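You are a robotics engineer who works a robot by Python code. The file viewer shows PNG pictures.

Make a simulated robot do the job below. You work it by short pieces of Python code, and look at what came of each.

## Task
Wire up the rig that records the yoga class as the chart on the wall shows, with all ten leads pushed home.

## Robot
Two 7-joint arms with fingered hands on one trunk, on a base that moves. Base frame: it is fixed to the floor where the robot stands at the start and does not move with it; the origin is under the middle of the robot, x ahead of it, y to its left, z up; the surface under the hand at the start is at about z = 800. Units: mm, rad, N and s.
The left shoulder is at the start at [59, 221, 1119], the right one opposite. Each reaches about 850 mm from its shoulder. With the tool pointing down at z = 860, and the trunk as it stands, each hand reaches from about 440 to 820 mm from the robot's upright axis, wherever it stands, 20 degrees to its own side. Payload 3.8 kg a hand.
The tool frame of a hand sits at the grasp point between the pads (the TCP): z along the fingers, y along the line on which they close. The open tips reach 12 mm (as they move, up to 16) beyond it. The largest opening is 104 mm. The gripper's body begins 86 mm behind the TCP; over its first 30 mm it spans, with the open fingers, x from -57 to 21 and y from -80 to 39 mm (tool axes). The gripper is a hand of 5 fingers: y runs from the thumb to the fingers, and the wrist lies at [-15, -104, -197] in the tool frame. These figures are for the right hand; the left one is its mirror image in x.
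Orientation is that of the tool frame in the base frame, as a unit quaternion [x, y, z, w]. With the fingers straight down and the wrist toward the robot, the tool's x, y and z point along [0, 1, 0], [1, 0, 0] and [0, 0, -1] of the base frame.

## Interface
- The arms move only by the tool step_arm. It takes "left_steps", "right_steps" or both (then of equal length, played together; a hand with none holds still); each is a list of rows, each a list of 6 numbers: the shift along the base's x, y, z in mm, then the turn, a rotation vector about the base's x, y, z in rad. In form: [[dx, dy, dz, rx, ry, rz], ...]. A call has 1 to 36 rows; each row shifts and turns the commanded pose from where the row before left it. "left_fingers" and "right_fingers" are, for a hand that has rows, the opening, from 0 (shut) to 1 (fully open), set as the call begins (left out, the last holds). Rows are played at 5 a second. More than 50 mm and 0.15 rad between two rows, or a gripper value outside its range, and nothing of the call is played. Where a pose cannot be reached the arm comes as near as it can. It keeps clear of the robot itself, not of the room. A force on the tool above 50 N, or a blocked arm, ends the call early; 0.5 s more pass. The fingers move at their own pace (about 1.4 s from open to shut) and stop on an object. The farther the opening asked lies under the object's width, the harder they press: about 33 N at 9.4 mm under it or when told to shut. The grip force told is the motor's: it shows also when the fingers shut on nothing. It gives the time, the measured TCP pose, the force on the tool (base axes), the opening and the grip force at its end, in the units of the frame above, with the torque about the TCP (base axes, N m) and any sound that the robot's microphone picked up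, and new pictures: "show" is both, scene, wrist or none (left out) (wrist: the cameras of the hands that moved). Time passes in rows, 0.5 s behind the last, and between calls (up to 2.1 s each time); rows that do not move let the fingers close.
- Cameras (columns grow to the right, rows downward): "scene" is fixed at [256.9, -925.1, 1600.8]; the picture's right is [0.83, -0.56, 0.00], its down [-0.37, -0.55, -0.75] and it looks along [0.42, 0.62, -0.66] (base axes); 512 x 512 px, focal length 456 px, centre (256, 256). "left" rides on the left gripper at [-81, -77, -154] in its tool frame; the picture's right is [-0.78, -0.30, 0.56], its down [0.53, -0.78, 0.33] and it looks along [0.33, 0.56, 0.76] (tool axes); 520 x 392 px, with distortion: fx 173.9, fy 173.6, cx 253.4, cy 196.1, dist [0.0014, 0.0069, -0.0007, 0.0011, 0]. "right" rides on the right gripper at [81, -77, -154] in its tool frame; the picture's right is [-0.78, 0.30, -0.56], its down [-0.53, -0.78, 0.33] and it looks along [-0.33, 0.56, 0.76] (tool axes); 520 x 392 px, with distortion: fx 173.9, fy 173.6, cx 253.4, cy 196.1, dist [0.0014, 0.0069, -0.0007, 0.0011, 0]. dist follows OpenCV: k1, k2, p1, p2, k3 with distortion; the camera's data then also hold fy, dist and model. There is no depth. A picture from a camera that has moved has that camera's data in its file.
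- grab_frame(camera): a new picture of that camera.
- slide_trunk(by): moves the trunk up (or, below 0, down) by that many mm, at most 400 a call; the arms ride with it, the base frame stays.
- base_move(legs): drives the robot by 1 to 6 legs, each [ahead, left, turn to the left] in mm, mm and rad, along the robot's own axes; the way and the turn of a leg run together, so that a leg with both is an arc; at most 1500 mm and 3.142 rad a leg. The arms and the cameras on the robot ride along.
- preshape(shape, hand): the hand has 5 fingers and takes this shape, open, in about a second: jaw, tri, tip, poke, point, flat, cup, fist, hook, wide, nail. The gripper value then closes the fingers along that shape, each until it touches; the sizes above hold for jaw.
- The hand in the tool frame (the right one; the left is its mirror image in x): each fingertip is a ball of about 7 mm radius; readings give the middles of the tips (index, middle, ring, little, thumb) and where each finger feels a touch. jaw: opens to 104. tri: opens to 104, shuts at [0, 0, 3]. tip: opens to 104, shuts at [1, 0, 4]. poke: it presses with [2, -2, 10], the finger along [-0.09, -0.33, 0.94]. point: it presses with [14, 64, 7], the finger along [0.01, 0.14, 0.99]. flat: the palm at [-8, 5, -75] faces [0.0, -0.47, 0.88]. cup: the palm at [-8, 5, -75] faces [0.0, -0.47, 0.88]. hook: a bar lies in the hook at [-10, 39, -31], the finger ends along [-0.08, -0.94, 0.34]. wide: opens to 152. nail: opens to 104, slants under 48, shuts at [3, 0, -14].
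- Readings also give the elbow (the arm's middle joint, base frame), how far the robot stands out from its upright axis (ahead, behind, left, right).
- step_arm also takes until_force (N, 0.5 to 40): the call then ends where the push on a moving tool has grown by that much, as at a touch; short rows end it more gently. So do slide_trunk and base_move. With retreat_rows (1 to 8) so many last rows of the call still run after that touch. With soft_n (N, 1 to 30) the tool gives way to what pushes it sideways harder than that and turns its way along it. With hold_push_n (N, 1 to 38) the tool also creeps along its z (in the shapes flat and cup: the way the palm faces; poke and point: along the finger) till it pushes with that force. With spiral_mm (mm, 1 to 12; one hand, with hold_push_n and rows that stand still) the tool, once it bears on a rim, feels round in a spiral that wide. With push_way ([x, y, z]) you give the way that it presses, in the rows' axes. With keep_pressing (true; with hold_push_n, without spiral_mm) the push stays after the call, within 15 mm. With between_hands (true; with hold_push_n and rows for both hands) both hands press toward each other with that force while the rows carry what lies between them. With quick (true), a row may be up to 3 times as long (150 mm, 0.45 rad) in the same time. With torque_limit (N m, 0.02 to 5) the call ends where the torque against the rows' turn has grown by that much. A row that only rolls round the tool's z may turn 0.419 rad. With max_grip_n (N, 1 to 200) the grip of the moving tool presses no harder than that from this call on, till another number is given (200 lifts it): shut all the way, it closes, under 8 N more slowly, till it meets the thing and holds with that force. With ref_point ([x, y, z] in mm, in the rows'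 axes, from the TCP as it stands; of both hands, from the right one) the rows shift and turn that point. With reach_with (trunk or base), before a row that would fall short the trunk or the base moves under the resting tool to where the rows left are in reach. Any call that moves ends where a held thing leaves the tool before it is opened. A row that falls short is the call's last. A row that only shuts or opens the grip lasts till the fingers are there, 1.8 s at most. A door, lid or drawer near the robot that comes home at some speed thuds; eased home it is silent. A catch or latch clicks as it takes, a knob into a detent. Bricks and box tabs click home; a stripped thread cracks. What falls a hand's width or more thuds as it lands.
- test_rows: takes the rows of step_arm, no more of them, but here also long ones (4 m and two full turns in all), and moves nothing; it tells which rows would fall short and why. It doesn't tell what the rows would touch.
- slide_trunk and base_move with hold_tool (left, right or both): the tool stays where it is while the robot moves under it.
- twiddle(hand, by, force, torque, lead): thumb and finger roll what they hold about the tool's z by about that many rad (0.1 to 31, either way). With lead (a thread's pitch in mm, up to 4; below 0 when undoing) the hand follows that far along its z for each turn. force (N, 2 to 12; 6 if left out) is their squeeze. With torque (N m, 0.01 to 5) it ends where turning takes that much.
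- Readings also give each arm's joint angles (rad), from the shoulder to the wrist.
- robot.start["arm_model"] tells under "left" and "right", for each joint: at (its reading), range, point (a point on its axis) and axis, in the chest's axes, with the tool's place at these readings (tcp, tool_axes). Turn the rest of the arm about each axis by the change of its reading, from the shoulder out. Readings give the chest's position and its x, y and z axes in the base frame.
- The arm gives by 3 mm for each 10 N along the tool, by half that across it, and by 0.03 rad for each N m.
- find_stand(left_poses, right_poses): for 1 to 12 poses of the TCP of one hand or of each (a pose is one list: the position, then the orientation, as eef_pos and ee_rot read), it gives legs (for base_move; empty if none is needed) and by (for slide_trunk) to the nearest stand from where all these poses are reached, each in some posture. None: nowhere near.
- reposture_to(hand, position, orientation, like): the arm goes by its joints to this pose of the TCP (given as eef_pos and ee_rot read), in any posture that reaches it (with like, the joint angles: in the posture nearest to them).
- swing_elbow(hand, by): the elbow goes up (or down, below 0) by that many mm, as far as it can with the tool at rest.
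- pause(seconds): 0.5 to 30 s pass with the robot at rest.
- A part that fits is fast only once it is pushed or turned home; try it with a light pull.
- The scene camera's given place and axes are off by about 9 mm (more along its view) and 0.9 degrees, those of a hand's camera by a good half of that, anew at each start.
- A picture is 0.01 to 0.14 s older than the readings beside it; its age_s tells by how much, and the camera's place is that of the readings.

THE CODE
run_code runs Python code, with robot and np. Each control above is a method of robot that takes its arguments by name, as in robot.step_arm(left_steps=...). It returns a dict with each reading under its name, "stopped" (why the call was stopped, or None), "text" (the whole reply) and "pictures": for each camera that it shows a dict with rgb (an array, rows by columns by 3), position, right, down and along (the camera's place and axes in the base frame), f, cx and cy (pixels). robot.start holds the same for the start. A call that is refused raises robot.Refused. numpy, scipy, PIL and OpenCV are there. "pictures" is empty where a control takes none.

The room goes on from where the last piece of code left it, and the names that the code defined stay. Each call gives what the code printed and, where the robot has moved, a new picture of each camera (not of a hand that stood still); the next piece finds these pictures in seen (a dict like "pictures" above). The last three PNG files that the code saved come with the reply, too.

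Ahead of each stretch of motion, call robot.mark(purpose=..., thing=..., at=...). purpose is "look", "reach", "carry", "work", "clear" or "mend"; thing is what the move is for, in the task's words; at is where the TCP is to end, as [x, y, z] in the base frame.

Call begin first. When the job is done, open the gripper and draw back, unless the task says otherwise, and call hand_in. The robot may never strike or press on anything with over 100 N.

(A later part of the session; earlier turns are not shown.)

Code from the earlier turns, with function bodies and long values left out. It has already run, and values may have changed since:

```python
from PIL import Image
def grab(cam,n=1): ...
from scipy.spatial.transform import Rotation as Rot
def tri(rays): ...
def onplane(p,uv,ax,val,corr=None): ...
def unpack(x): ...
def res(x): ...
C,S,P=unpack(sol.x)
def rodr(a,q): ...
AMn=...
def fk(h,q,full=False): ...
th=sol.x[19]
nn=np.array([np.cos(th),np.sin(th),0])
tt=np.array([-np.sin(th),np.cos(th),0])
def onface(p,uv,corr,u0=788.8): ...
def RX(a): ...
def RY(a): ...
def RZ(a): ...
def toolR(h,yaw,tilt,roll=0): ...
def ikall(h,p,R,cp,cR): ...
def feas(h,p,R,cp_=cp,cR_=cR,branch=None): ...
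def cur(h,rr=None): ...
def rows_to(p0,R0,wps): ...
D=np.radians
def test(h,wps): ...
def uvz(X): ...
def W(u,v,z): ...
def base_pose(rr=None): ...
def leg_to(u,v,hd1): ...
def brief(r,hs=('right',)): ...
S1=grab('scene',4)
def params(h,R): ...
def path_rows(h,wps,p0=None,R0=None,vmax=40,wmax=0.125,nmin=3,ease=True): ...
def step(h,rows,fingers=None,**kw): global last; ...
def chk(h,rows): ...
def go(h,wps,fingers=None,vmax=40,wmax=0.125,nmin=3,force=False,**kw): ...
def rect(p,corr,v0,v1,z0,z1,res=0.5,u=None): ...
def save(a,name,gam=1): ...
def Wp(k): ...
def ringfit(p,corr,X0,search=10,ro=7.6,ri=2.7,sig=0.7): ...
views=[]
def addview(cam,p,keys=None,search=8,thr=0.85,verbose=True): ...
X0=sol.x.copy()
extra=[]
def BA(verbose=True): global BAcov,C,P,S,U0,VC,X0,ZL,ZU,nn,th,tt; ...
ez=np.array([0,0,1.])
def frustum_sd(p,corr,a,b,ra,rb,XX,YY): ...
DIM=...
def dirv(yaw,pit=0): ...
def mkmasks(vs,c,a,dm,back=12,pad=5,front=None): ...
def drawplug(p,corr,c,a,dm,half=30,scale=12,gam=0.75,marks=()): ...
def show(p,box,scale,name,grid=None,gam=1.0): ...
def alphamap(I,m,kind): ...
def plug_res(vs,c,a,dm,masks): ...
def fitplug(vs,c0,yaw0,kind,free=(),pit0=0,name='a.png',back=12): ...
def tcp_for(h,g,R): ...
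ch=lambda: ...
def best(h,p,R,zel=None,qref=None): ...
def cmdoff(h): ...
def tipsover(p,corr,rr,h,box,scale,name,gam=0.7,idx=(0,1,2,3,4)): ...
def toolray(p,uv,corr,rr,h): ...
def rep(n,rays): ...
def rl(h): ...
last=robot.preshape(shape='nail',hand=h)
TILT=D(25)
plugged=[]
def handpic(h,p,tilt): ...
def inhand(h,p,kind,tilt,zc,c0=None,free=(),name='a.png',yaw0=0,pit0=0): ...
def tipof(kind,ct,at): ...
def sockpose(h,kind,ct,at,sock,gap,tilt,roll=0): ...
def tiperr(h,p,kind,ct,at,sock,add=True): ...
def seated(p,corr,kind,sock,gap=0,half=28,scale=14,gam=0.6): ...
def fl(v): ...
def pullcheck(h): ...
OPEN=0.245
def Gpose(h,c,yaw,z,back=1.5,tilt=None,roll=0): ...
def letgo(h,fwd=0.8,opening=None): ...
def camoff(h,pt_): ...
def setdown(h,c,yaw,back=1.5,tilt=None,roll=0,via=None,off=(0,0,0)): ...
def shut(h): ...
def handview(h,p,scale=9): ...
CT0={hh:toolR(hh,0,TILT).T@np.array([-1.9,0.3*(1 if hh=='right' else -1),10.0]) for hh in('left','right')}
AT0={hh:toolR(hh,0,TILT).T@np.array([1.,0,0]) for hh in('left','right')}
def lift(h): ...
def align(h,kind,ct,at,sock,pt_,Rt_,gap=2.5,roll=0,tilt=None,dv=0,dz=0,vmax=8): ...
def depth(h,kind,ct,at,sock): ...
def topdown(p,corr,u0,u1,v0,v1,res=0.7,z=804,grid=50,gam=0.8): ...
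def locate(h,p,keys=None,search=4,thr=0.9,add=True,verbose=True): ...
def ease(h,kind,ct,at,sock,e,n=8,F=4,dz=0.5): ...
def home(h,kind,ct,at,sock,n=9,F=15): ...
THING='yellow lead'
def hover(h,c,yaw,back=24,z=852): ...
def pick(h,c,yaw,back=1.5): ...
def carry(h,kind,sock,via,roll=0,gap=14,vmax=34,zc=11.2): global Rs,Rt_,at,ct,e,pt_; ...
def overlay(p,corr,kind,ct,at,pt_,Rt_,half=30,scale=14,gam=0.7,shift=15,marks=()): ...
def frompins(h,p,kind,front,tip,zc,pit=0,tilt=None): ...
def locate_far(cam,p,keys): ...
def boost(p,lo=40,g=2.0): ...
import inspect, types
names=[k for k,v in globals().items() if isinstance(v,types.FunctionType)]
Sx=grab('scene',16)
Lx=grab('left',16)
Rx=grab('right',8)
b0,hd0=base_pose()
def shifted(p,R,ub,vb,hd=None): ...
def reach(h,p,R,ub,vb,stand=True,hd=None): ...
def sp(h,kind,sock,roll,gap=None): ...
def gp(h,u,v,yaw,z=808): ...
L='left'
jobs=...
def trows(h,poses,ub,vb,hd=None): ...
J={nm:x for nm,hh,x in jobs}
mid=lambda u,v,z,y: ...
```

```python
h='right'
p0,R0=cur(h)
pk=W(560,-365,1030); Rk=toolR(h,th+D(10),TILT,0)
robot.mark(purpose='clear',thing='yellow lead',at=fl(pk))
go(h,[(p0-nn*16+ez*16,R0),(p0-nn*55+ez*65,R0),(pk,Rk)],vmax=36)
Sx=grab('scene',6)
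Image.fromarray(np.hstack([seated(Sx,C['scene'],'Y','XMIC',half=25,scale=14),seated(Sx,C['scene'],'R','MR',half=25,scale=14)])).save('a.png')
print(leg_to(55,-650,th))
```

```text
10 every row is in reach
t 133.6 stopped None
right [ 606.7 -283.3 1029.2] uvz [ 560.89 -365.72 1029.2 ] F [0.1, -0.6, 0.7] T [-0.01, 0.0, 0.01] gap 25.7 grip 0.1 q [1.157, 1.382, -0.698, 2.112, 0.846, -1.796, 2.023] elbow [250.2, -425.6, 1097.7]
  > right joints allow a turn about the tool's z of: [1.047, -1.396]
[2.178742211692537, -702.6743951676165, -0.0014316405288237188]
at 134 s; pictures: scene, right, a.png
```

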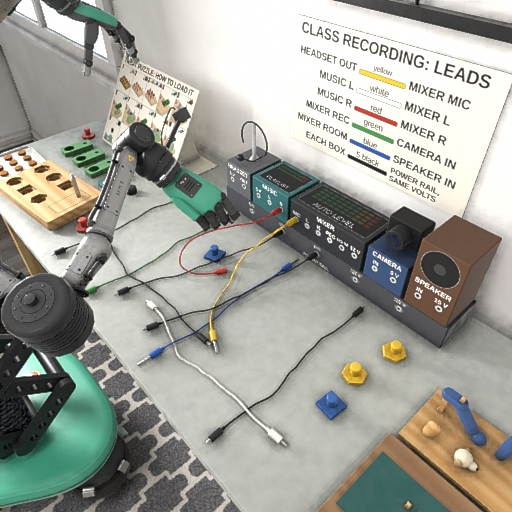

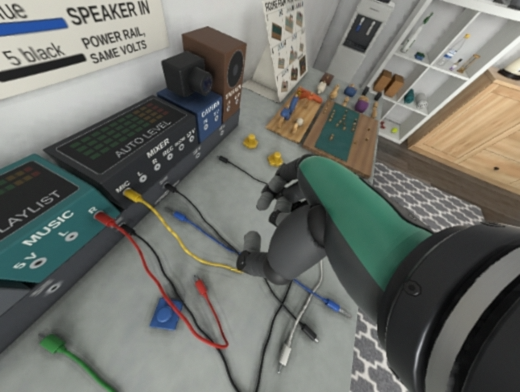

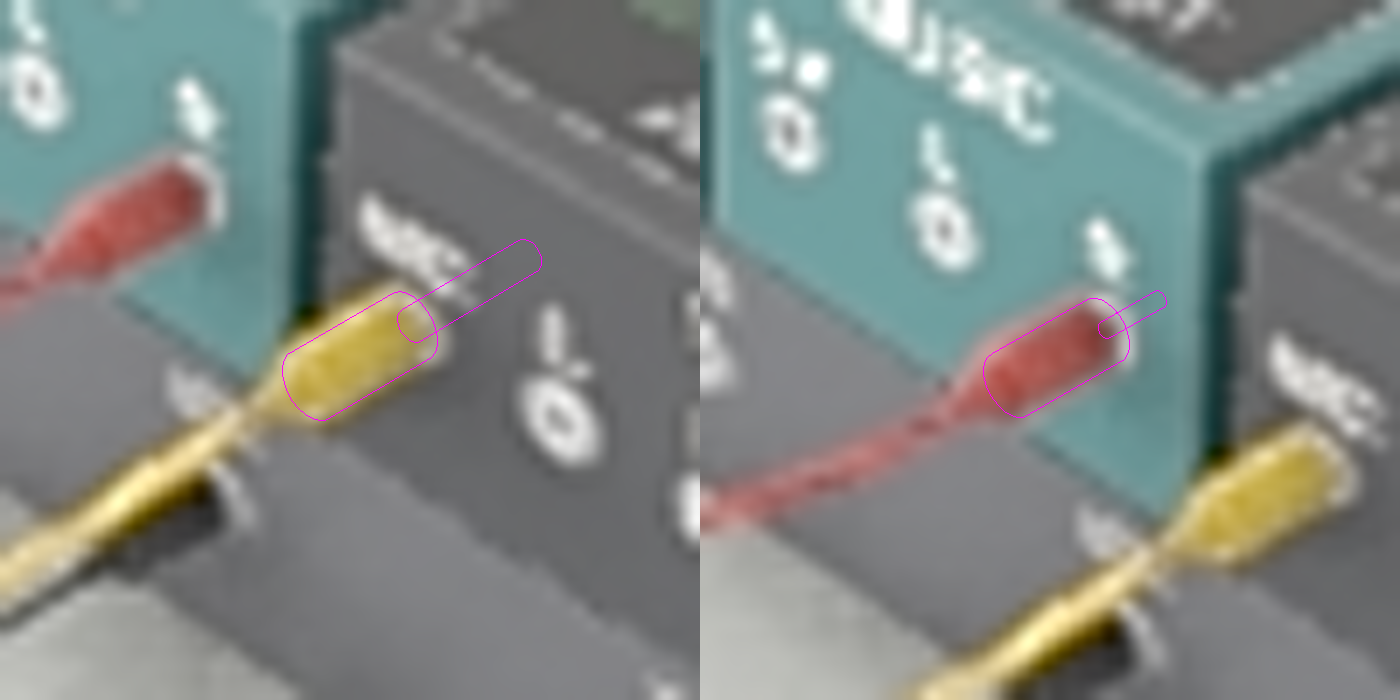

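```python
S1=grab('scene',16); R1=grab('right',8); cR1=locate_far('right',R1,[n for n in names if n not in plugged])
cW,yW,_,_=fitplug([(S1,C['scene'])],W(404,-690,806.3),th-D(90),'W',back=-3,name='a.png')
cRr,yRr,_,_=fitplug([(S1,C['scene']),(R1,cR1)],W(597,-299,806.3),th-D(30),'R',back=-3,name='b.png',free=('z','pit'))
THING='white lead'
robot.mark(purpose='reach',thing=THING,at=fl(cW))
last=robot.base_move(legs=[leg_to(55,-650,th)]); brief(last,('left','right')); print(uvz(np.r_[base_pose()[0],0]),base_pose()[1]-th)
```

```text
Traceback (most recent call last):
  File "code81", line 1, in <module>
    S1=grab('scene',16); R1=grab('right',8); cR1=locate_far('right',R1,[n for n in names if n not in plugged])
                                                 ~~~~~~~~~~^^^^^^^^^^^^^^^^^^^^^^^^^^^^^^^^^^^^^^^^^^^^^^^^^^^
  File "code67", line 12, in locate_far
    f=ringfit(p,C[cam],S[k],5)
                       ~^^^
KeyError: 'grab'
at 134 s; pictures: none, as the robot has not moved
```

```python
names=list(S.keys()); print(names)
print([ (i,vw['cam'],len(vw['o'])) for i,vw in enumerate(views)])
Cc,Ss,Pp=unpack(X0); print(max(np.linalg.norm(Ss[k]-S[k]) for k in names))
```

```text
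['H5', 'HOUT', 'M5', 'ML', 'MR', 'XMIC', 'XL', 'XR', 'XREC', 'XROOM', 'X12', 'CIN', 'C5', 'SIN', 'S15', 'P1', 'P2', 'P3', 'P4', 'P5']
[(0, 'scene', 20), (1, 'left', 16), (2, 'left', 16), (3, 'left', 10), (4, 'right', 20), (5, 'right', 16), (6, 'right', 16), (7, 'right', 17), (8, 'right', 15), (9, 'right', 14), (10, 'right', 18), (11, 'right', 9), (12, 'right', 12), (13, 'right', 12), (14, 'right', 9), (15, 'right', 6), (16, 'right', 9), (17, 'right', 10)]
0.0
at 134 s; pictures: none, as the robot has not moved
```

```python
cR1=locate_far('right',R1,[n for n in names if n not in plugged])
cW,yW,_,_=fitplug([(S1,C['scene'])],W(404,-690,806.3),th-D(90),'W',back=-3,name='a.png')
cRr,yRr,_,_=fitplug([(S1,C['scene']),(R1,cR1)],W(597,-299,806.3),th-D(30),'R',back=-3,name='b.png',free=('z','pit'))
THING='white lead'
robot.mark(purpose='reach',thing=THING,at=fl(cW))
last=robot.base_move(legs=[leg_to(55,-650,th)]); brief(last,('left','right')); print(uvz(np.r_[base_pose()[0],0]),base_pose()[1]-th)
```

```text
['M5', 'ML', 'XL', 'XR', 'XREC', 'XROOM', 'X12', 'CIN', 'C5', 'SIN', 'S15', 'P4', 'P5'] [ 0.4   0.16  0.21 -0.34  0.93 -0.76]
plug W uvz [ 404.33 -691.21  806.3 ] yaw rel -84.6 pit 0.0 {'L': 24.0, 'D': 12.6, 'pl': 14.0, 'pd': 3.2} rms 0.25
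plug R uvz [ 596.34 -301.08  806.32] yaw rel -24.7 pit -4.7 {'L': 24.0, 'D': 12.6, 'pl': 14.0, 'pd': 3.2} rms 0.15
t 138.4 stopped None
left [ 673.  -574.  1220.6] uvz [ 585.69 -662.85 1220.6 ] F [0.4, 0.7, -0.5] T [0.01, -0.03, -0.04] gap 103.7 grip 0.1 q [2.171, 0.253, -1.222, 1.381, -1.843, 1.812, -2.084] elbow [427.8, -325.8, 1247.5]
right [ 710.1 -974.1 1028.1] uvz [  566.22 -1064.2   1028.1 ] F [-0.2, -1.1, -1.3] T [0.02, 0.0, -0.02] gap 25.7 grip 0.1 q [1.157, 1.384, -0.698, 2.11, 0.848, -1.796, 2.021] elbow [353.8, -1116.5, 1097.4]
[  55.35 -653.46    0.  ] 0.006084488909937735
at 138 s; pictures: scene, right, left, a.png, b.png
```

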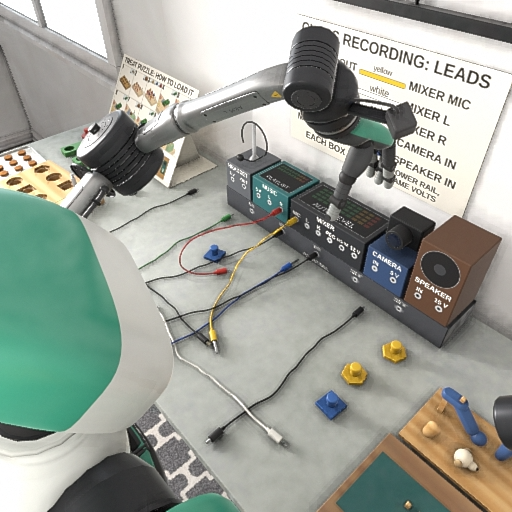

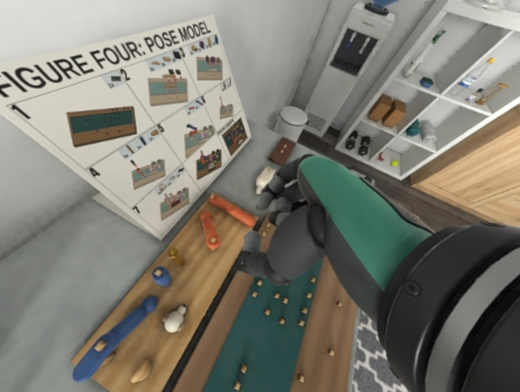

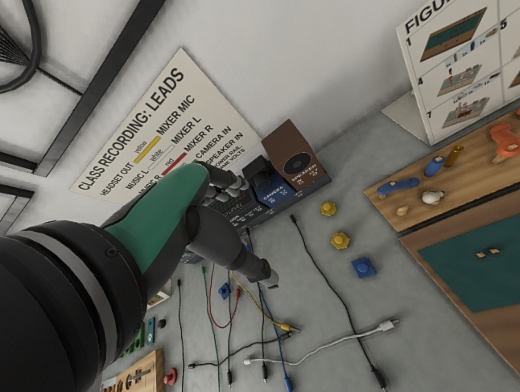

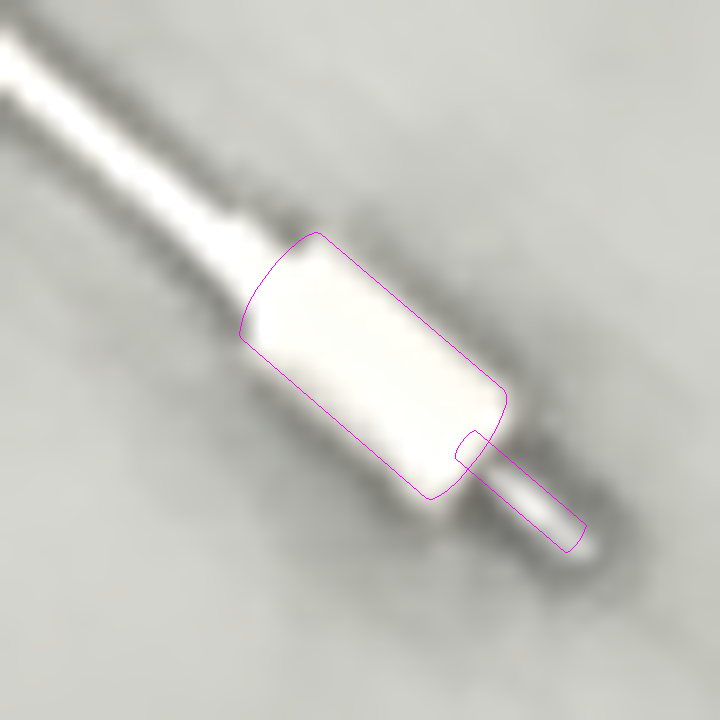

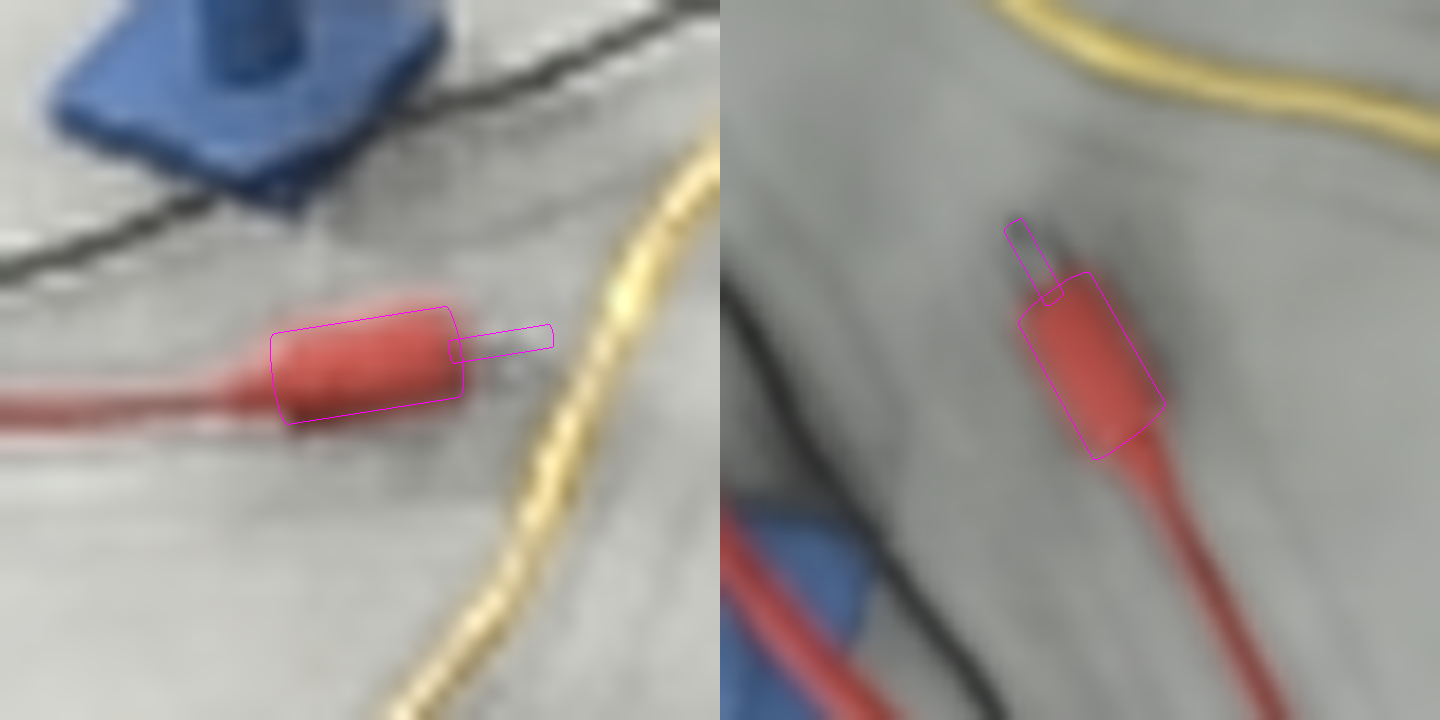

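```python
L1=grab('left',16)
vw=addview('left',L1,keys=[n for n in names if n not in plugged],search=6,thr=0.88)
h='left'
pH,RH=hover(h,cW,yW)
rows=path_rows(h,[(pH+ez*70+nn*15,RH),(pH,RH)],vmax=40); chk(h,rows)
print(robot.test_rows(left_steps=rows)['text'])
print(best(h,pH,RH)); print(best(h,*Gpose(h,cW,yW,808))); print(best(h,*J['XL']))
```

```text
XL [9.  7.3] 0.97 | XR [-3.2  1.3] 0.92 | XREC [-2.8  1.2] 0.96 | XROOM [-1.8  0.2] 0.91 | X12 [-3.   1.3] 0.96 | CIN [-1.8  1.1] 0.94 | C5 [-1.6  1. ] 0.94 | SIN [-1.1  1.4] 0.95 | S15 [-1.   1.2] 0.95 | P4 [-2.3  1.1] 0.91 | P5 [-1.5  2.1] 0.85 | 
 left 10
13 left hand would fall short: row 10 (row 10: joint 4 at its end (1 is at the shoulder); short by 10.0 mm and 0.017 rad; another posture of the arm reaches the last pose; with reach_with the robot looks for a place from which the rows are in reach)
left hand would fall short: row 10 (row 10: joint 4 at its end (1 is at the shoulder); short by 10.0 mm and 0.017 rad; another posture of the arm reaches the last pose; with reach_with the robot looks for a place from which the rows are in reach)
left fingertips at the last pose, as now bent (base frame): [[551.0, -600.0, 838.0], [548.0, -585.0, 830.0], [545.0, -568.0, 826.0], [538.0, -548.0, 837.0], [436.0, -622.0, 836.0]]
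(array([ 2.63, -0.17, -2.52,  2.49,  0.42, -0.85, -2.84]), np.float64(0.024396115612457248), array([ 383.66, -447.36, 1322.2 ]))
(array([ 1.92,  0.33, -2.28,  2.36, -2.77,  1.23, -0.45]), np.float64(0.09582156013747634), array([ 445.05, -296.46, 1147.07]))
(array([ 2.04, -0.13, -2.94,  0.89,  1.78, -1.2 ,  2.53]), np.float64(-0.3697449474575314), array([ 464.36, -411.52, 1173.9 ]))
at 138 s; pictures: scene
```

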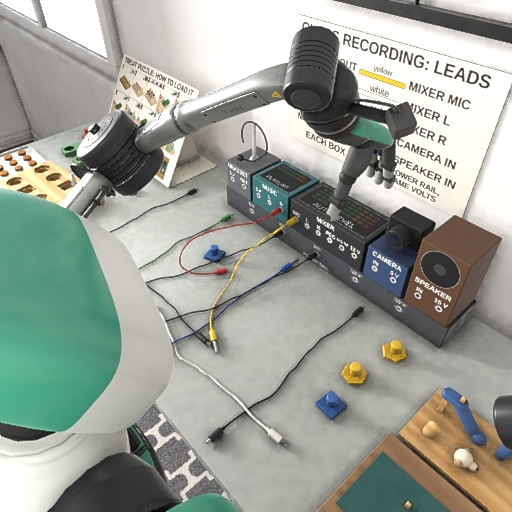

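```python
views[-1]['o'].pop('XL'); BA()
def sols(h,p,R,sg=None,n=7):
    Q,mar,El,sl=ikall(h,np.array(p,float),R,*ch()); print('slack',round(sl,1))
    if Q is None: return
    for s in ((1,-1) if sg is None else (sg,)):
        ok=np.where((mar>0)&(np.sign(Q[:,5])==s)&(Q[:,1]<1.57))[0]
        for i in ok[np.linspace(0,len(ok)-1,min(n,len(ok))).astype(int)] if len(ok) else []: print(s,Q[i],mar[i].round(2),uvz(El[i]).round())
for back,z in((24,840),(20,835),(24,830)):
    print(back,z); sols(h,*hover(h,cW,yW,back,z),sg=1,n=3)
sols(h,*sp(h,'W','XL',18)); sols(h,*sp(h,'R','XR',18))
```

```text
cost 94.39331393564281 751
{'scene': array([  8.5,  11.1,   4.6, -12.7,  -6.3,   7.8]), 'left': array([ 2.2,  3. , -9.3,  6. ,  0.3,  1.3]), 'right': array([ 0.4,  3.8,  6.4, -3.6,  2.3,  3.1])}
U0,th,zu,zl,dl,zp [789.64   0.14 900.5  834.73   0.03 806.54] 8.088939222292657 sd [1.04 0.   0.84 0.84 0.09 0.65 1.31]
sd cams [1.24 1.22 1.08 2.   1.81 1.43 0.75 0.62 0.96 0.7  1.08 1.37]
{'H5': np.float64(-119.0), 'HOUT': np.float64(-166.7), 'M5': np.float64(-224.8), 'ML': np.float64(-266.8), 'MR': np.float64(-308.8), 'XMIC': np.float64(-362.8), 'XL': np.float64(-398.6), 'XR': np.float64(-434.8), 'XREC': np.float64(-470.6), 'XROOM': np.float64(-506.7), 'X12': np.float64(-542.6), 'CIN': np.float64(-598.7), 'C5': np.float64(-646.6), 'SIN': np.float64(-706.7), 'S15': np.float64(-754.6), 'P1': np.float64(-196.6), 'P2': np.float64(-316.6), 'P3': np.float64(-436.6), 'P4': np.float64(-556.9), 'P5': np.float64(-676.6)}
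right [ 0.22 -0.33 -0.78 -1.1   0.25 -0.01]
right [ 0.1  -0.47 -0.35  1.14 -0.44 -0.32]
right [ 0.61 -0.26 -0.79 -0.23  0.37  0.25]
right [ 0.56  0.54  0.36  0.7   2.07 -1.1 ]
right [ 0.44  0.21 -0.35 -0.48  1.09  0.93]
left [-0.08  0.11 -0.22 -0.65 -0.57  0.34]
24 840
slack 360.1
1 [ 2.57 -0.18 -2.53  2.47 -2.74  0.88  0.31] 0.03 [ 328. -500. 1310.]
1 [ 1.66  0.64 -2.    2.47 -2.79  1.33 -0.82] 0.04 [ 363. -276. 1083.]
1 [ 2.52 -0.11 -2.52  2.47 -2.73  0.91  0.22] 0.04 [ 340. -480. 1302.]
20 835
slack 355.1
1 [ 2.55 -0.19 -2.53  2.45 -2.74  0.9   0.3 ] 0.03 [ 332. -503. 1304.]
1 [ 1.73  0.59 -2.07  2.45 -2.78  1.31 -0.74] 0.06 [ 373. -289. 1099.]
1 [ 2.5  -0.12 -2.52  2.45 -2.72  0.93  0.21] 0.05 [ 344. -483. 1296.]
24 830
slack 355.2
1 [ 2.53 -0.19 -2.55  2.45 -2.76  0.91  0.31] 0.02 [ 336. -503. 1300.]
1 [ 1.72  0.6  -2.09  2.45 -2.81  1.3  -0.74] 0.06 [ 370. -285. 1096.]
1 [ 2.48 -0.12 -2.54  2.45 -2.75  0.94  0.22] 0.03 [ 347. -483. 1292.]
slack 36.5
1 [ 1.12 -0.39  0.34  0.88  1.67  1.33 -1.46] 0.01 [ 356. -533.  981.]
1 [ 1.09 -0.24  0.02  0.88  1.98  1.47 -1.43] 0.16 [ 361. -499.  969.]
1 [ 1.13 -0.05 -0.37  0.88  2.38  1.61 -1.33] 0.35 [ 370. -455.  972.]
1 [ 1.23  0.12 -0.76  0.88  2.79  1.7  -1.18] 0.07 [ 382. -416.  993.]
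1 [ 1.63  0.26 -1.71  0.88 -2.56  1.66 -0.81] 0.3 [ 404. -384. 1081.]
1 [ 1.82  0.19 -2.14  0.88 -2.16  1.54 -0.68] 0.43 [ 408. -399. 1124.]
1 [ 1.96  0.05 -2.55  0.88 -1.76  1.38 -0.62] 0.02 [ 408. -431. 1156.]
-1 [ 1.12 -0.39  0.34  0.88 -1.47 -1.33  1.68] 0.01 [ 356. -533.  981.]
-1 [ 1.09 -0.2  -0.06  0.88 -1.08 -1.5   1.73] 0.2 [ 362. -490.  968.]
-1 [ 1.16  0.02 -0.52  0.88 -0.6  -1.66  1.87] 0.35 [ 375. -438.  978.]
-1 [ 1.32  0.19 -1.01  0.88 -0.09 -1.73  2.07] 0.28 [ 389. -399. 1013.]
-1 [ 1.55  0.26 -1.53  0.88  0.42 -1.69  2.27] 0.31 [ 401. -383. 1063.]
-1 [ 1.79  0.21 -2.05  0.88  0.91 -1.57  2.44] 0.44 [ 408. -395. 1116.]
-1 [ 1.96  0.05 -2.55  0.88  1.38 -1.38  2.53] 0.02 [ 408. -431. 1156.]
slack 28.3
1 [ 1.14 -0.38  0.21  0.8   1.75  1.42 -1.39] 0.02 [ 359. -533.  987.]
1 [ 1.14 -0.24 -0.11  0.8   2.07  1.54 -1.34] 0.16 [ 366. -503.  980.]
1 [ 1.19 -0.07 -0.5   0.8   2.48  1.66 -1.24] 0.33 [ 377. -465.  987.]
1 [ 1.5   0.15 -1.4   0.8  -2.86  1.73 -0.9 ] 0.01 [ 402. -415. 1051.]
1 [ 1.64  0.15 -1.74  0.8  -2.52  1.67 -0.79] 0.34 [ 408. -415. 1083.]
1 [ 1.81  0.08 -2.16  0.8  -2.1   1.55 -0.68] 0.4 [ 410. -430. 1120.]
1 [ 1.93 -0.04 -2.56  0.8  -1.7   1.4  -0.63] 0.0 [ 407. -458. 1148.]
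-1 [ 1.14 -0.38  0.21  0.8  -1.39 -1.42  1.76] 0.02 [ 359. -533.  987.]
-1 [ 1.14 -0.21 -0.19  0.8  -0.99 -1.57  1.82] 0.2 [ 368. -495.  980.]
-1 [ 1.23 -0.01 -0.66  0.8  -0.49 -1.7   1.96] 0.31 [ 382. -451.  994.]
-1 [ 1.4   0.12 -1.15  0.8   0.03 -1.74  2.14] 0.26 [ 396. -422. 1029.]
-1 [ 1.57  0.16 -1.57  0.8   0.46 -1.71  2.3 ] 0.3 [ 405. -413. 1067.]
-1 [ 1.78  0.1  -2.08  0.8   0.96 -1.58  2.44] 0.43 [ 410. -426. 1113.]
-1 [ 1.93 -0.04 -2.56  0.8   1.44 -1.4   2.51] 0.0 [ 407. -458. 1148.]
at 138 s; pictures: none, as the robot has not moved
```

```python
cW,yW,_,_=fitplug([(S1,C['scene'])],cW,yW,'W',back=-3,name=None)
pH,RH=hover(h,cW,yW,22,838)
wps=[(W(490,-660,1010),toolR(h,yW,D(15))),(pH+ez*42+nn*30,RH),(pH,RH)]
rows=path_rows(h,wps,vmax=40); chk(h,rows)
def longrows(h,wps):
    p0,R0=cur(h); rows=[]
    for p,R in wps: rows.append(fl(p-p0)+fl(Rot.from_matrix(R@R0.T).as_rotvec())); p0,R0=p,R
    return rows
pG,RG=Gpose(h,cW,yW,808)
nxt=[(pG,RG),(pG+ez*20,RG),(W(470,-740,960),RG),(W(560,-760,1060),toolR(h,th-D(70),TILT)),(W(660,-560,1020),toolR(h,th-D(30),TILT,D(8))),sp(h,'W','XL',18,14),sp(h,'W','XL',18)]
print(robot.test_rows(left_steps=longrows(h,wps+nxt))['text'])
```

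```text
plug W uvz [ 404.11 -691.76  806.3 ] yaw rel -84.6 pit 0.0 {'L': 24.0, 'D': 12.6, 'pl': 14.0, 'pd': 3.2} rms 0.25
13 every row is in reach
every row is in reach
left fingertips at the last pose, as now bent (base frame): [[825.0, -226.0, 908.0], [810.0, -224.0, 901.0], [793.0, -225.0, 898.0], [772.0, -234.0, 907.0], [835.0, -336.0, 870.0]]
at 138 s; pictures: scene
```

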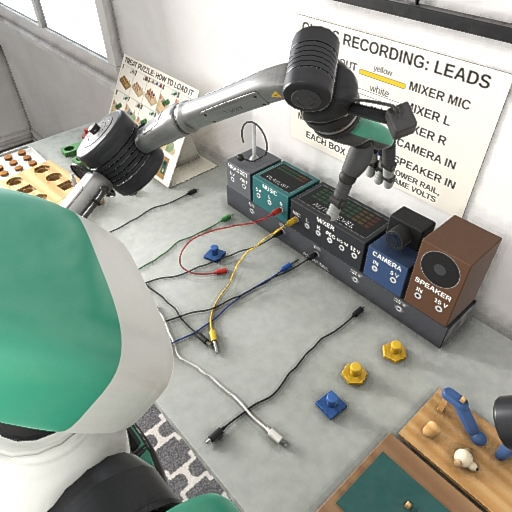

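```python
robot.mark(purpose='reach',thing=THING,at=fl(Gpose(h,cW,yW,807)[0]))
last=robot.preshape(shape='nail',hand='left')
go(h,wps,fingers=OPEN); rl(h)
Ls=grab(h,12); corr,pt_,Rt_=locate(h,Ls)
c1,y1,_,_=fitplug([(Ls,corr)],cW,yW,'W',back=-3)
Image.fromarray(handview(h,Ls)).save('b.png')
```

```text
14 every row is in reach
t 144.0 stopped None
left [ 496.3 -610.3  819. ] uvz [ 405.49 -674.06  819.  ] F [-0.7, 0.4, 0.5] T [0.01, 0.01, 0.01] gap 26.2 grip 0.1 q [1.428, 0.691, -1.848, 2.445, -2.864, 1.374, -0.965] elbow [375.9, -214.0, 1034.6]
  > left joints allow a turn about the tool's z of: [0.0, -5.585]
['fingertips: [[-1.5, 20.3, -14.3], [9.1, -4.0, -46.9], [24.8, -6.7, -54.7], [37.4, -8.8, -62.5], [-2.3, -20.6, -14.8]]']
locate: no rings
plug W uvz [ 406.04 -692.88  806.3 ] yaw rel -84.8 pit 0.0 {'L': 24.0, 'D': 12.6, 'pl': 14.0, 'pd': 3.2} rms 0.34
at 144 s; pictures: scene, right, left, a.png, b.png
```

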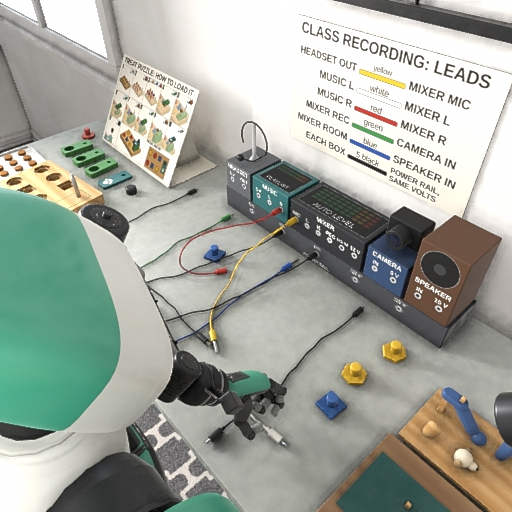

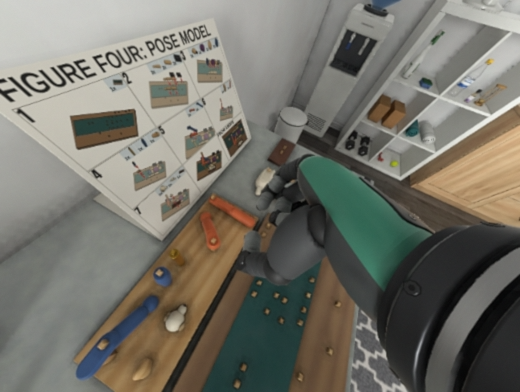

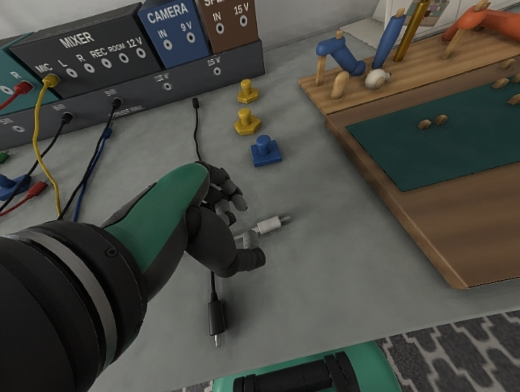

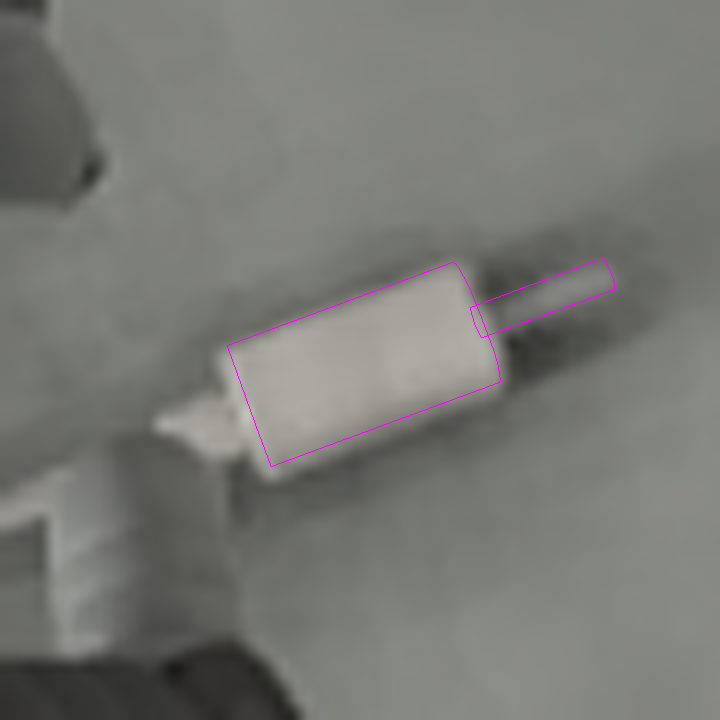

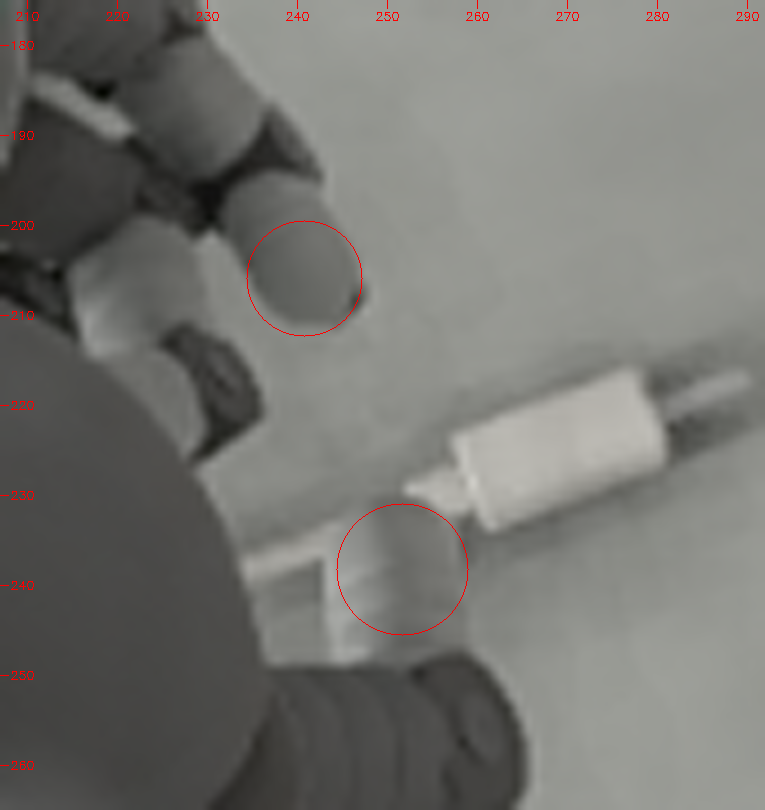

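```python
p0,R0=cur(h); print(uvz(p0-pH),np.degrees(Rot.from_matrix(R0@RH.T).as_rotvec()), cmdoff(h))
pG,RG=Gpose(h,c1,y1,808)
sols(h,pG,RG,sg=1,n=9)
print(robot.test_rows(left_steps=path_rows(h,[Gpose(h,c1,y1,825,5),(pG,RG)],vmax=22))['text'])
save(rect(Ls,corr,-340,-790,960,810,res=0.33),'a.png',0.7)
print(last['chest position'])
```

```text
[ 1.61 -0.53 -5.34] [ 0.1  -0.07 -0.04] [-1.75  0.3   0.45]
slack 326.8
1 [ 2.42 -0.24 -2.52  2.35 -2.71  0.94  0.26] 0.04 [ 351. -514. 1273.]
1 [ 2.52 -0.38 -2.54  2.35 -2.74  0.88  0.43] 0.02 [ 325. -552. 1285.]
1 [-0.37 -0.24 -0.62  2.35  2.75  1.2  -2.65] 0.12 [  -6. -515.  865.]
1 [-0.22 -0.04 -0.67  2.35  2.8   1.28 -2.43] 0.06 [  28. -459.  839.]
1 [ 1.61  0.51 -2.05  2.35 -2.84  1.32 -0.75] 0.02 [ 380. -308. 1068.]
1 [ 1.85  0.38 -2.22  2.35 -2.78  1.25 -0.53] 0.09 [ 397. -342. 1127.]
1 [ 2.04  0.21 -2.35  2.35 -2.73  1.16 -0.3 ] 0.13 [ 400. -387. 1182.]
1 [ 2.21  0.03 -2.45  2.35 -2.7   1.07 -0.07] 0.12 [ 388. -439. 1229.]
1 [ 2.37 -0.17 -2.51  2.35 -2.71  0.97  0.17] 0.06 [ 363. -495. 1264.]
every row is in reach
left fingertips at the last pose, as now bent (base frame): [[518.0, -622.0, 808.0], [489.0, -604.0, 834.0], [482.0, -587.0, 834.0], [477.0, -574.0, 835.0], [479.0, -630.0, 809.0]]
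[170.1, -633.3, 1129.7]
at 144 s; pictures: scene, a.png
```

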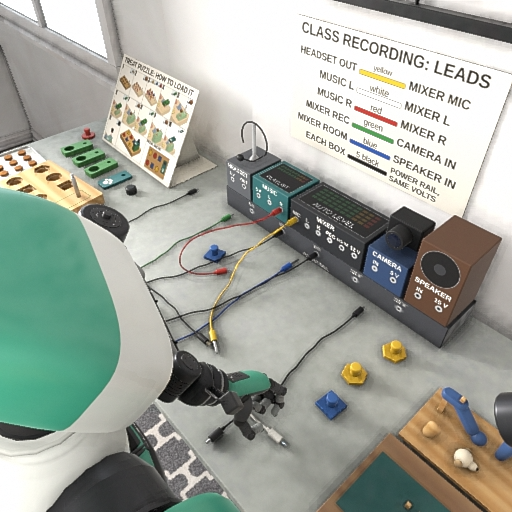

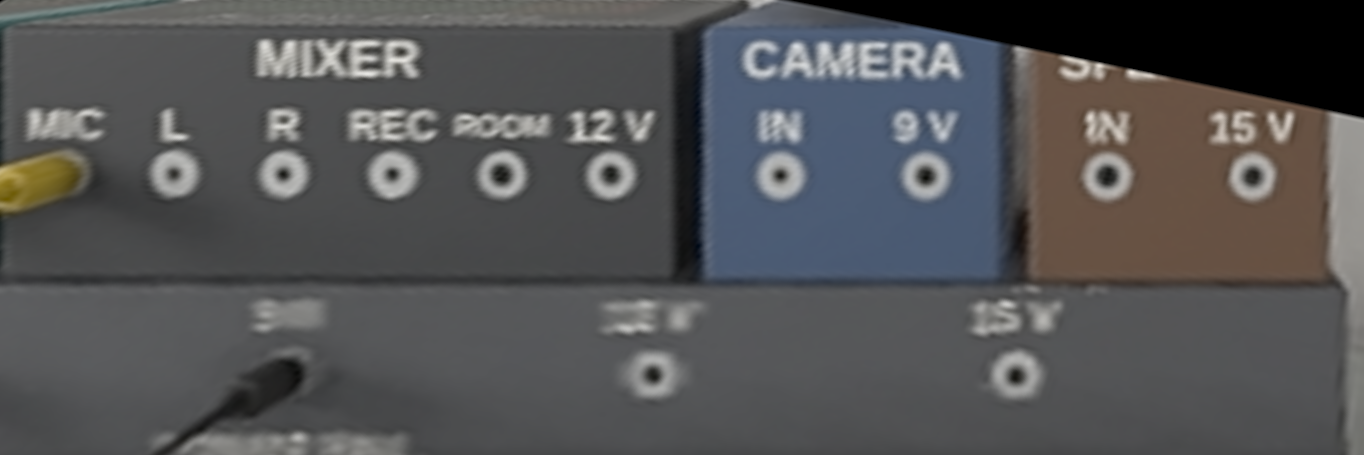

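```python
addview('left',Ls,keys=[n for n in names if n not in plugged and S[n]@tt<-380],search=5,thr=0.9); BA()
c1,y1,_,_=fitplug([(Ls,C['left']+views[-1]['e'])],c1,y1,'W',back=-3,name=None)
setdown(h,c1,y1,1.5,via=[Gpose(h,c1,y1,823,5)])
Image.fromarray(handview(h,grab(h,6))).save('a.png')
```

```text
XL [1.2 2.4] 0.98 | XR [1.3 2.2] 0.99 | XREC [1.2 2. ] 0.99 | XROOM [1.2 2. ] 0.9 | X12 [1.2 1.9] 0.96 | CIN [1.2 1.7] 0.99 | C5 [1.2 1.6] 0.98 | SIN [1.4 1.5] 0.91 | S15 [1.4 1.4] 0.95 | P4 [1.5 1.8] 0.93 | P5 [1.3 1.5] 0.95 | 
 left 11
cost 97.17488085326045 779
{'scene': array([  8.8,  11.2,   5.2, -12.7,  -6.6,   7.6]), 'left': array([ 2.4,  3.2, -8.7,  5.8,  1.2,  0.9]), 'right': array([ 0.6,  3.9,  6.6, -3.6,  2.2,  2.7])}
U0,th,zu,zl,dl,zp [789.28   0.14 900.4  834.67   0.02 806.5 ] 8.112304818527504 sd [1.01 0.   0.8  0.81 0.09 0.64 1.29]
sd cams [0.91 0.93 0.98 1.69 1.14 1.16 0.75 0.61 0.89 0.68 1.05 1.34]
{'H5': np.float64(-119.5), 'HOUT': np.float64(-167.2), 'M5': np.float64(-225.3), 'ML': np.float64(-267.2), 'MR': np.float64(-309.2), 'XMIC': np.float64(-363.2), 'XL': np.float64(-399.0), 'XR': np.float64(-435.1), 'XREC': np.float64(-470.9), 'XROOM': np.float64(-507.0), 'X12': np.float64(-542.9), 'CIN': np.float64(-599.0), 'C5': np.float64(-646.9), 'SIN': np.float64(-706.9), 'S15': np.float64(-754.7), 'P1': np.float64(-197.1), 'P2': np.float64(-317.0), 'P3': np.float64(-436.9), 'P4': np.float64(-557.1), 'P5': np.float64(-676.8)}
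right [ 0.08 -0.43 -0.41  1.15 -0.43 -0.32]
right [ 0.65 -0.25 -0.81 -0.21  0.4   0.23]
right [ 0.59  0.55  0.37  0.72  2.13 -1.13]
right [ 0.45  0.21 -0.36 -0.45  1.13  0.95]
left [-0.22  0.1  -0.24 -0.62 -1.54  0.41]
left [ 0.28  0.15  0.15 -0.57  2.24 -0.37]
plug W uvz [ 405.09 -693.99  806.3 ] yaw rel -84.8 pit 0.0 {'L': 24.0, 'D': 12.6, 'pl': 14.0, 'pd': 3.2} rms 0.35
4 every row is in reach
t 145.3 stopped None
left [ 499.  -631.2  797.2] uvz [ 404.94 -695.3   797.2 ] F [0.1, -0.3, -0.3] T [0.01, 0.0, -0.04] gap 26.2 grip 0.1 q [1.531, 0.546, -1.981, 2.36, -2.864, 1.354, -0.819] elbow [410.0, -246.1, 1048.5]
  > left joints allow a turn about the tool's z of: [0.0, -5.585]
t 146.7 stopped None
left [ 499.9 -631.6  794. ] uvz [ 405.77 -695.82  794.  ] F [0.4, 0.2, 3.7] T [0.01, 0.06, -0.01] gap 26.3 grip 0.0 q [1.524, 0.546, -1.988, 2.351, -2.875, 1.347, -0.817] elbow [411.0, -246.7, 1047.3]
  > left joints allow a turn about the tool's z of: [0.0, -5.585]
['mean force: [0.03, -0.05, 0.98]', 'fingertips: [[-1.5, 20.3, -14.3], [9.1, -4.0, -46.9], [24.8, -6.7, -54.7], [37.4, -8.8, -62.5], [-2.9, -20.4, -15.0]]', 'touch: [-, -, -, -, [1.0, -21.5, -7.8]]']
G [ 403.94 -692.12  807.66]
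at 147 s; pictures: scene, left, a.png
```

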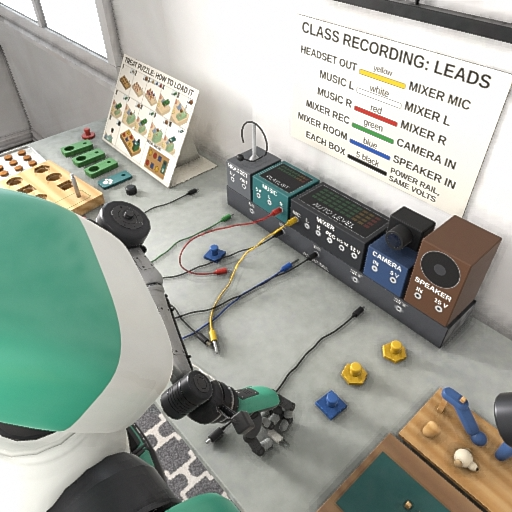

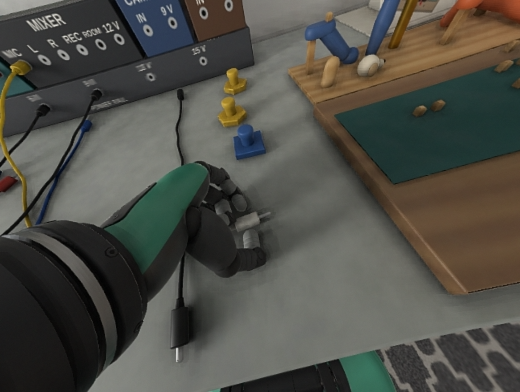

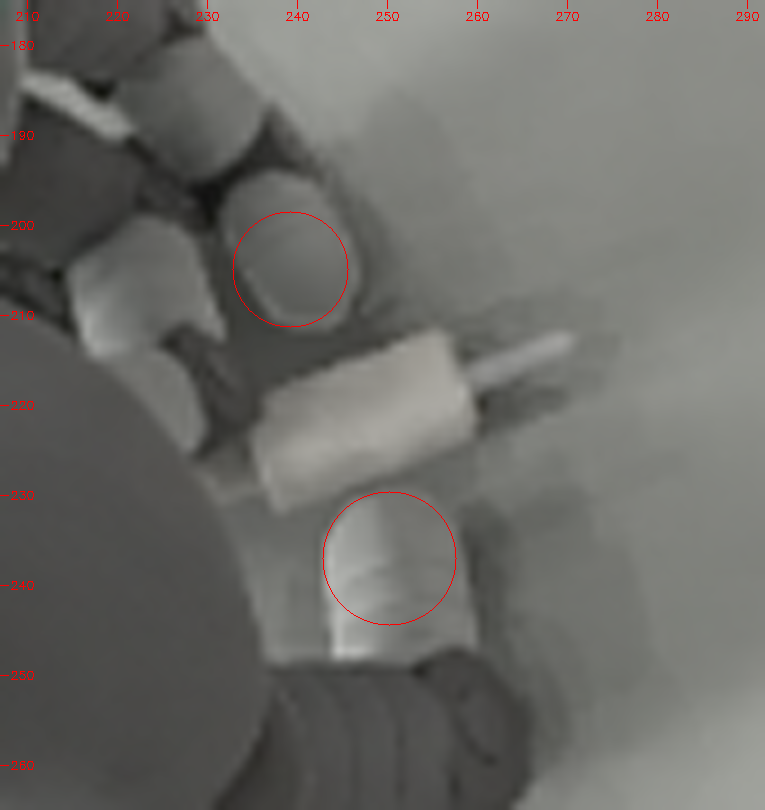

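```python
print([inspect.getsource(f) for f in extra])
shut(h)
if 5<last[h+'_finger_gap']<14:
    via=[(W(440,-735,900),None,0),(W(455,-745,1010),-80,0),(W(510,-680,1105),-62,0),(W(625,-570,1095),-35,0.3),(W(705,-450,990),-10,0.8),(W(722,-398,915),0,1)]
    p0,R0_=cur(h)
    wps=[(p0+ez*20,R0_)]+[(p,R0_ if y is None else toolR(h,th+D(y),TILT,D(18)*f)) for p,y,f in via]+[sp(h,'W','XL',18,14)]
    rows=path_rows(h,wps,vmax=34); chk(h,rows)
    print(robot.test_rows(left_steps=rows[:36])['text'])
    print([uvz(w[0]).round() for w in wps])
Image.fromarray(handview(h,grab(h,6))).save('a.png')
```

```text
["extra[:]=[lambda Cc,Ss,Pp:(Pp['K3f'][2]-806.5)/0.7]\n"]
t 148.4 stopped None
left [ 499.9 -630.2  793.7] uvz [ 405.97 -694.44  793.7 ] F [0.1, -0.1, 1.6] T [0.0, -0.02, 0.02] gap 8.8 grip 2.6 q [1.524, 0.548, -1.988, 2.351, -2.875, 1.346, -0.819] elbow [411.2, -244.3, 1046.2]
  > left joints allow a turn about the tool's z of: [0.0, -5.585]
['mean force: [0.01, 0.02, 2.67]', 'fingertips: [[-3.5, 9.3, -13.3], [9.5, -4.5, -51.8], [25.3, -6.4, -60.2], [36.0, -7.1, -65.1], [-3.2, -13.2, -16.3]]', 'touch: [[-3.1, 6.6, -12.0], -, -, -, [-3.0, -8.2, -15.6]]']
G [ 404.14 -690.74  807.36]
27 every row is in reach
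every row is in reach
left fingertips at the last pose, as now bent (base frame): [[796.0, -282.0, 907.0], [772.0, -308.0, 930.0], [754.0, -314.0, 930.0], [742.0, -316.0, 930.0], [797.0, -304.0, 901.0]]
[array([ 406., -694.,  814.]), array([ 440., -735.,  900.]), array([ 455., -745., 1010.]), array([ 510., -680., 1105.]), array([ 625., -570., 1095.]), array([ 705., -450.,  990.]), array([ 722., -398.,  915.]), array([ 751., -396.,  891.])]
at 148 s; pictures: scene, left, a.png
```

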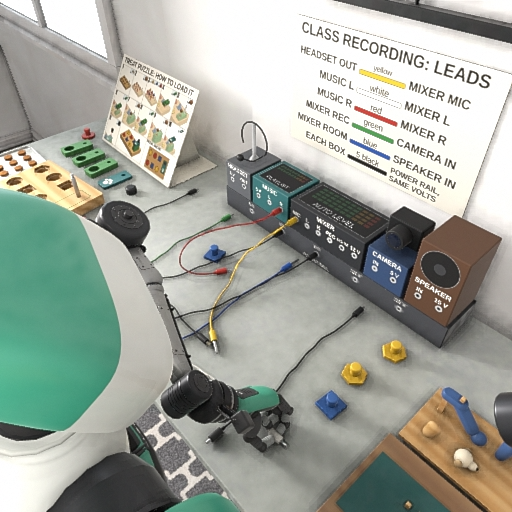

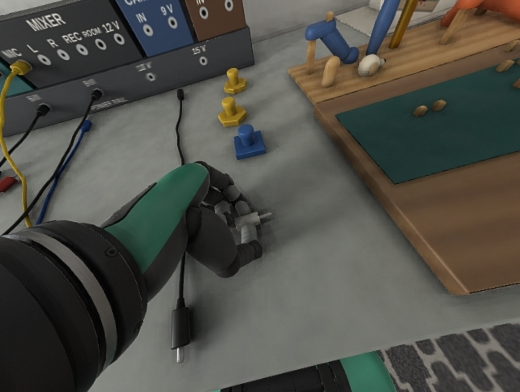

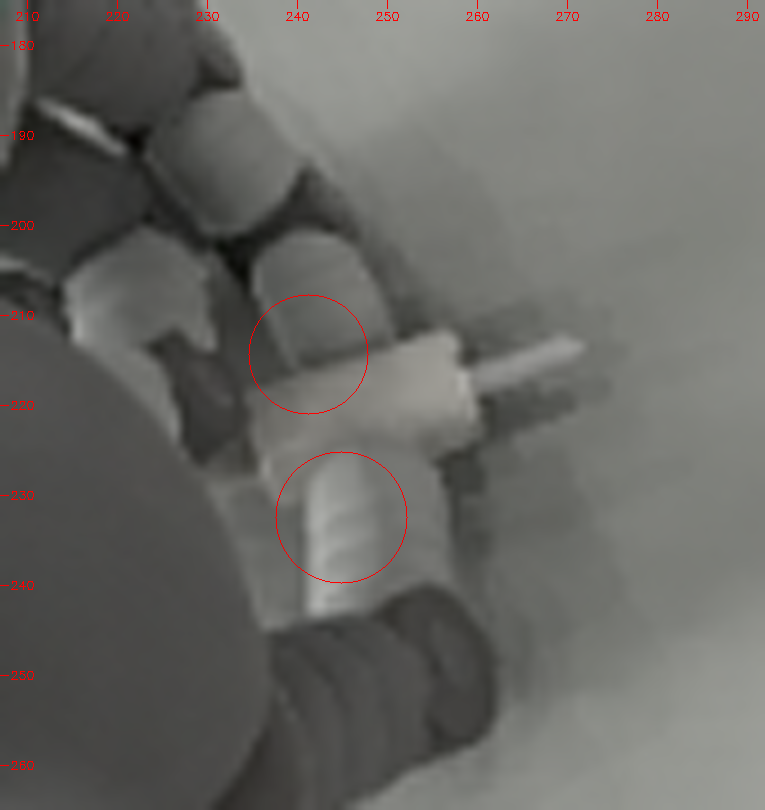

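```python
ok=carry(h,'W','XL',via,roll=D(18),gap=14)
if ok:
    Rs=grab(h,12); ct,at=inhand(h,Rs,'W',TILT,11.2,name=None); pt_,Rt_,e=tiperr(h,Rs,'W',ct,at,'XL',add=False)
    corr,_,_=locate(h,Rs,add=False,verbose=False)
    Image.fromarray(overlay(Rs,corr,'W',ct,at,pt_,Rt_,marks=[S['XL']])).save('a.png')
    Sx=grab('scene',8)
    Image.fromarray(topdown(Sx,C['scene'],280,820,-150,-800,res=0.7)).save('b.png')
```

```text
t 149.4 stopped None
left [ 497.2 -631.6  813.4] uvz [ 403.1  -695.44  813.4 ] F [0.7, 0.2, -0.4] T [0.01, -0.01, -0.02] gap 8.4 grip 2.8 q [1.555, 0.559, -1.95, 2.391, -2.819, 1.37, -0.834] elbow [409.6, -243.0, 1055.2]
  > left joints allow a turn about the tool's z of: [0.0, -5.585]
['fingertips: [[-2.4, 10.6, -14.2], [9.5, -4.5, -53.8], [25.6, -6.1, -60.9], [36.4, -7.2, -66.2], [-3.0, -13.9, -15.5]]', 'touch: [[-3.1, 5.0, -12.3], -, -, -, [-3.0, -8.0, -15.2]]']
26 every row is in reach
t 155.2 stopped None
left [ 800.9 -285.8  891.7] uvz [ 752.56 -395.96  891.7 ] F [0.9, 0.6, 0.1] T [-0.01, 0.01, 0.02] gap 6.7 grip 5.0 q [1.752, 0.326, -1.927, 1.086, -2.36, 1.677, -0.663] elbow [449.9, -300.1, 1112.5]
  > left joints allow a turn about the tool's z of: [2.094, -0.698]
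['fingertips: [[-3.2, 9.3, -13.7], [7.5, -3.0, -57.5], [24.8, -5.6, -65.8], [37.4, -5.9, -70.1], [-2.9, -12.8, -14.6]]', 'touch: [[-3.4, 5.1, -12.9], -, -, -, [-2.8, -7.6, -15.0]]']
in hand (level frame) [ 3.86 -2.07 11.2 ] rel G [ 7.69 -0.57 -2.46] yaw -10.4 rms 1.38
locate ['XL', 'XR', 'XREC', 'XROOM'] e [ 0.5  1.7 -2.4 -1.1  1.2  0.6] res 0.18
tip - socket (u,v,z) [ -7.69 -11.19  -1.36] axis yaw,pitch [-10.1   -3.44]
in hand (level frame) [ 3.93 -1.73 11.2 ] rel G [ 7.76 -0.23 -2.46] yaw -8.5 rms 1.38
locate ['XL', 'XR', 'XREC', 'XROOM'] e [ 0.5  1.7 -2.4 -1.1  1.2  0.6] res 0.19
tip - socket (u,v,z) [ -7.48 -10.05  -1.02] axis yaw,pitch [-8.3  -2.87]
at 155 s; pictures: scene, left, a.png, b.png
```

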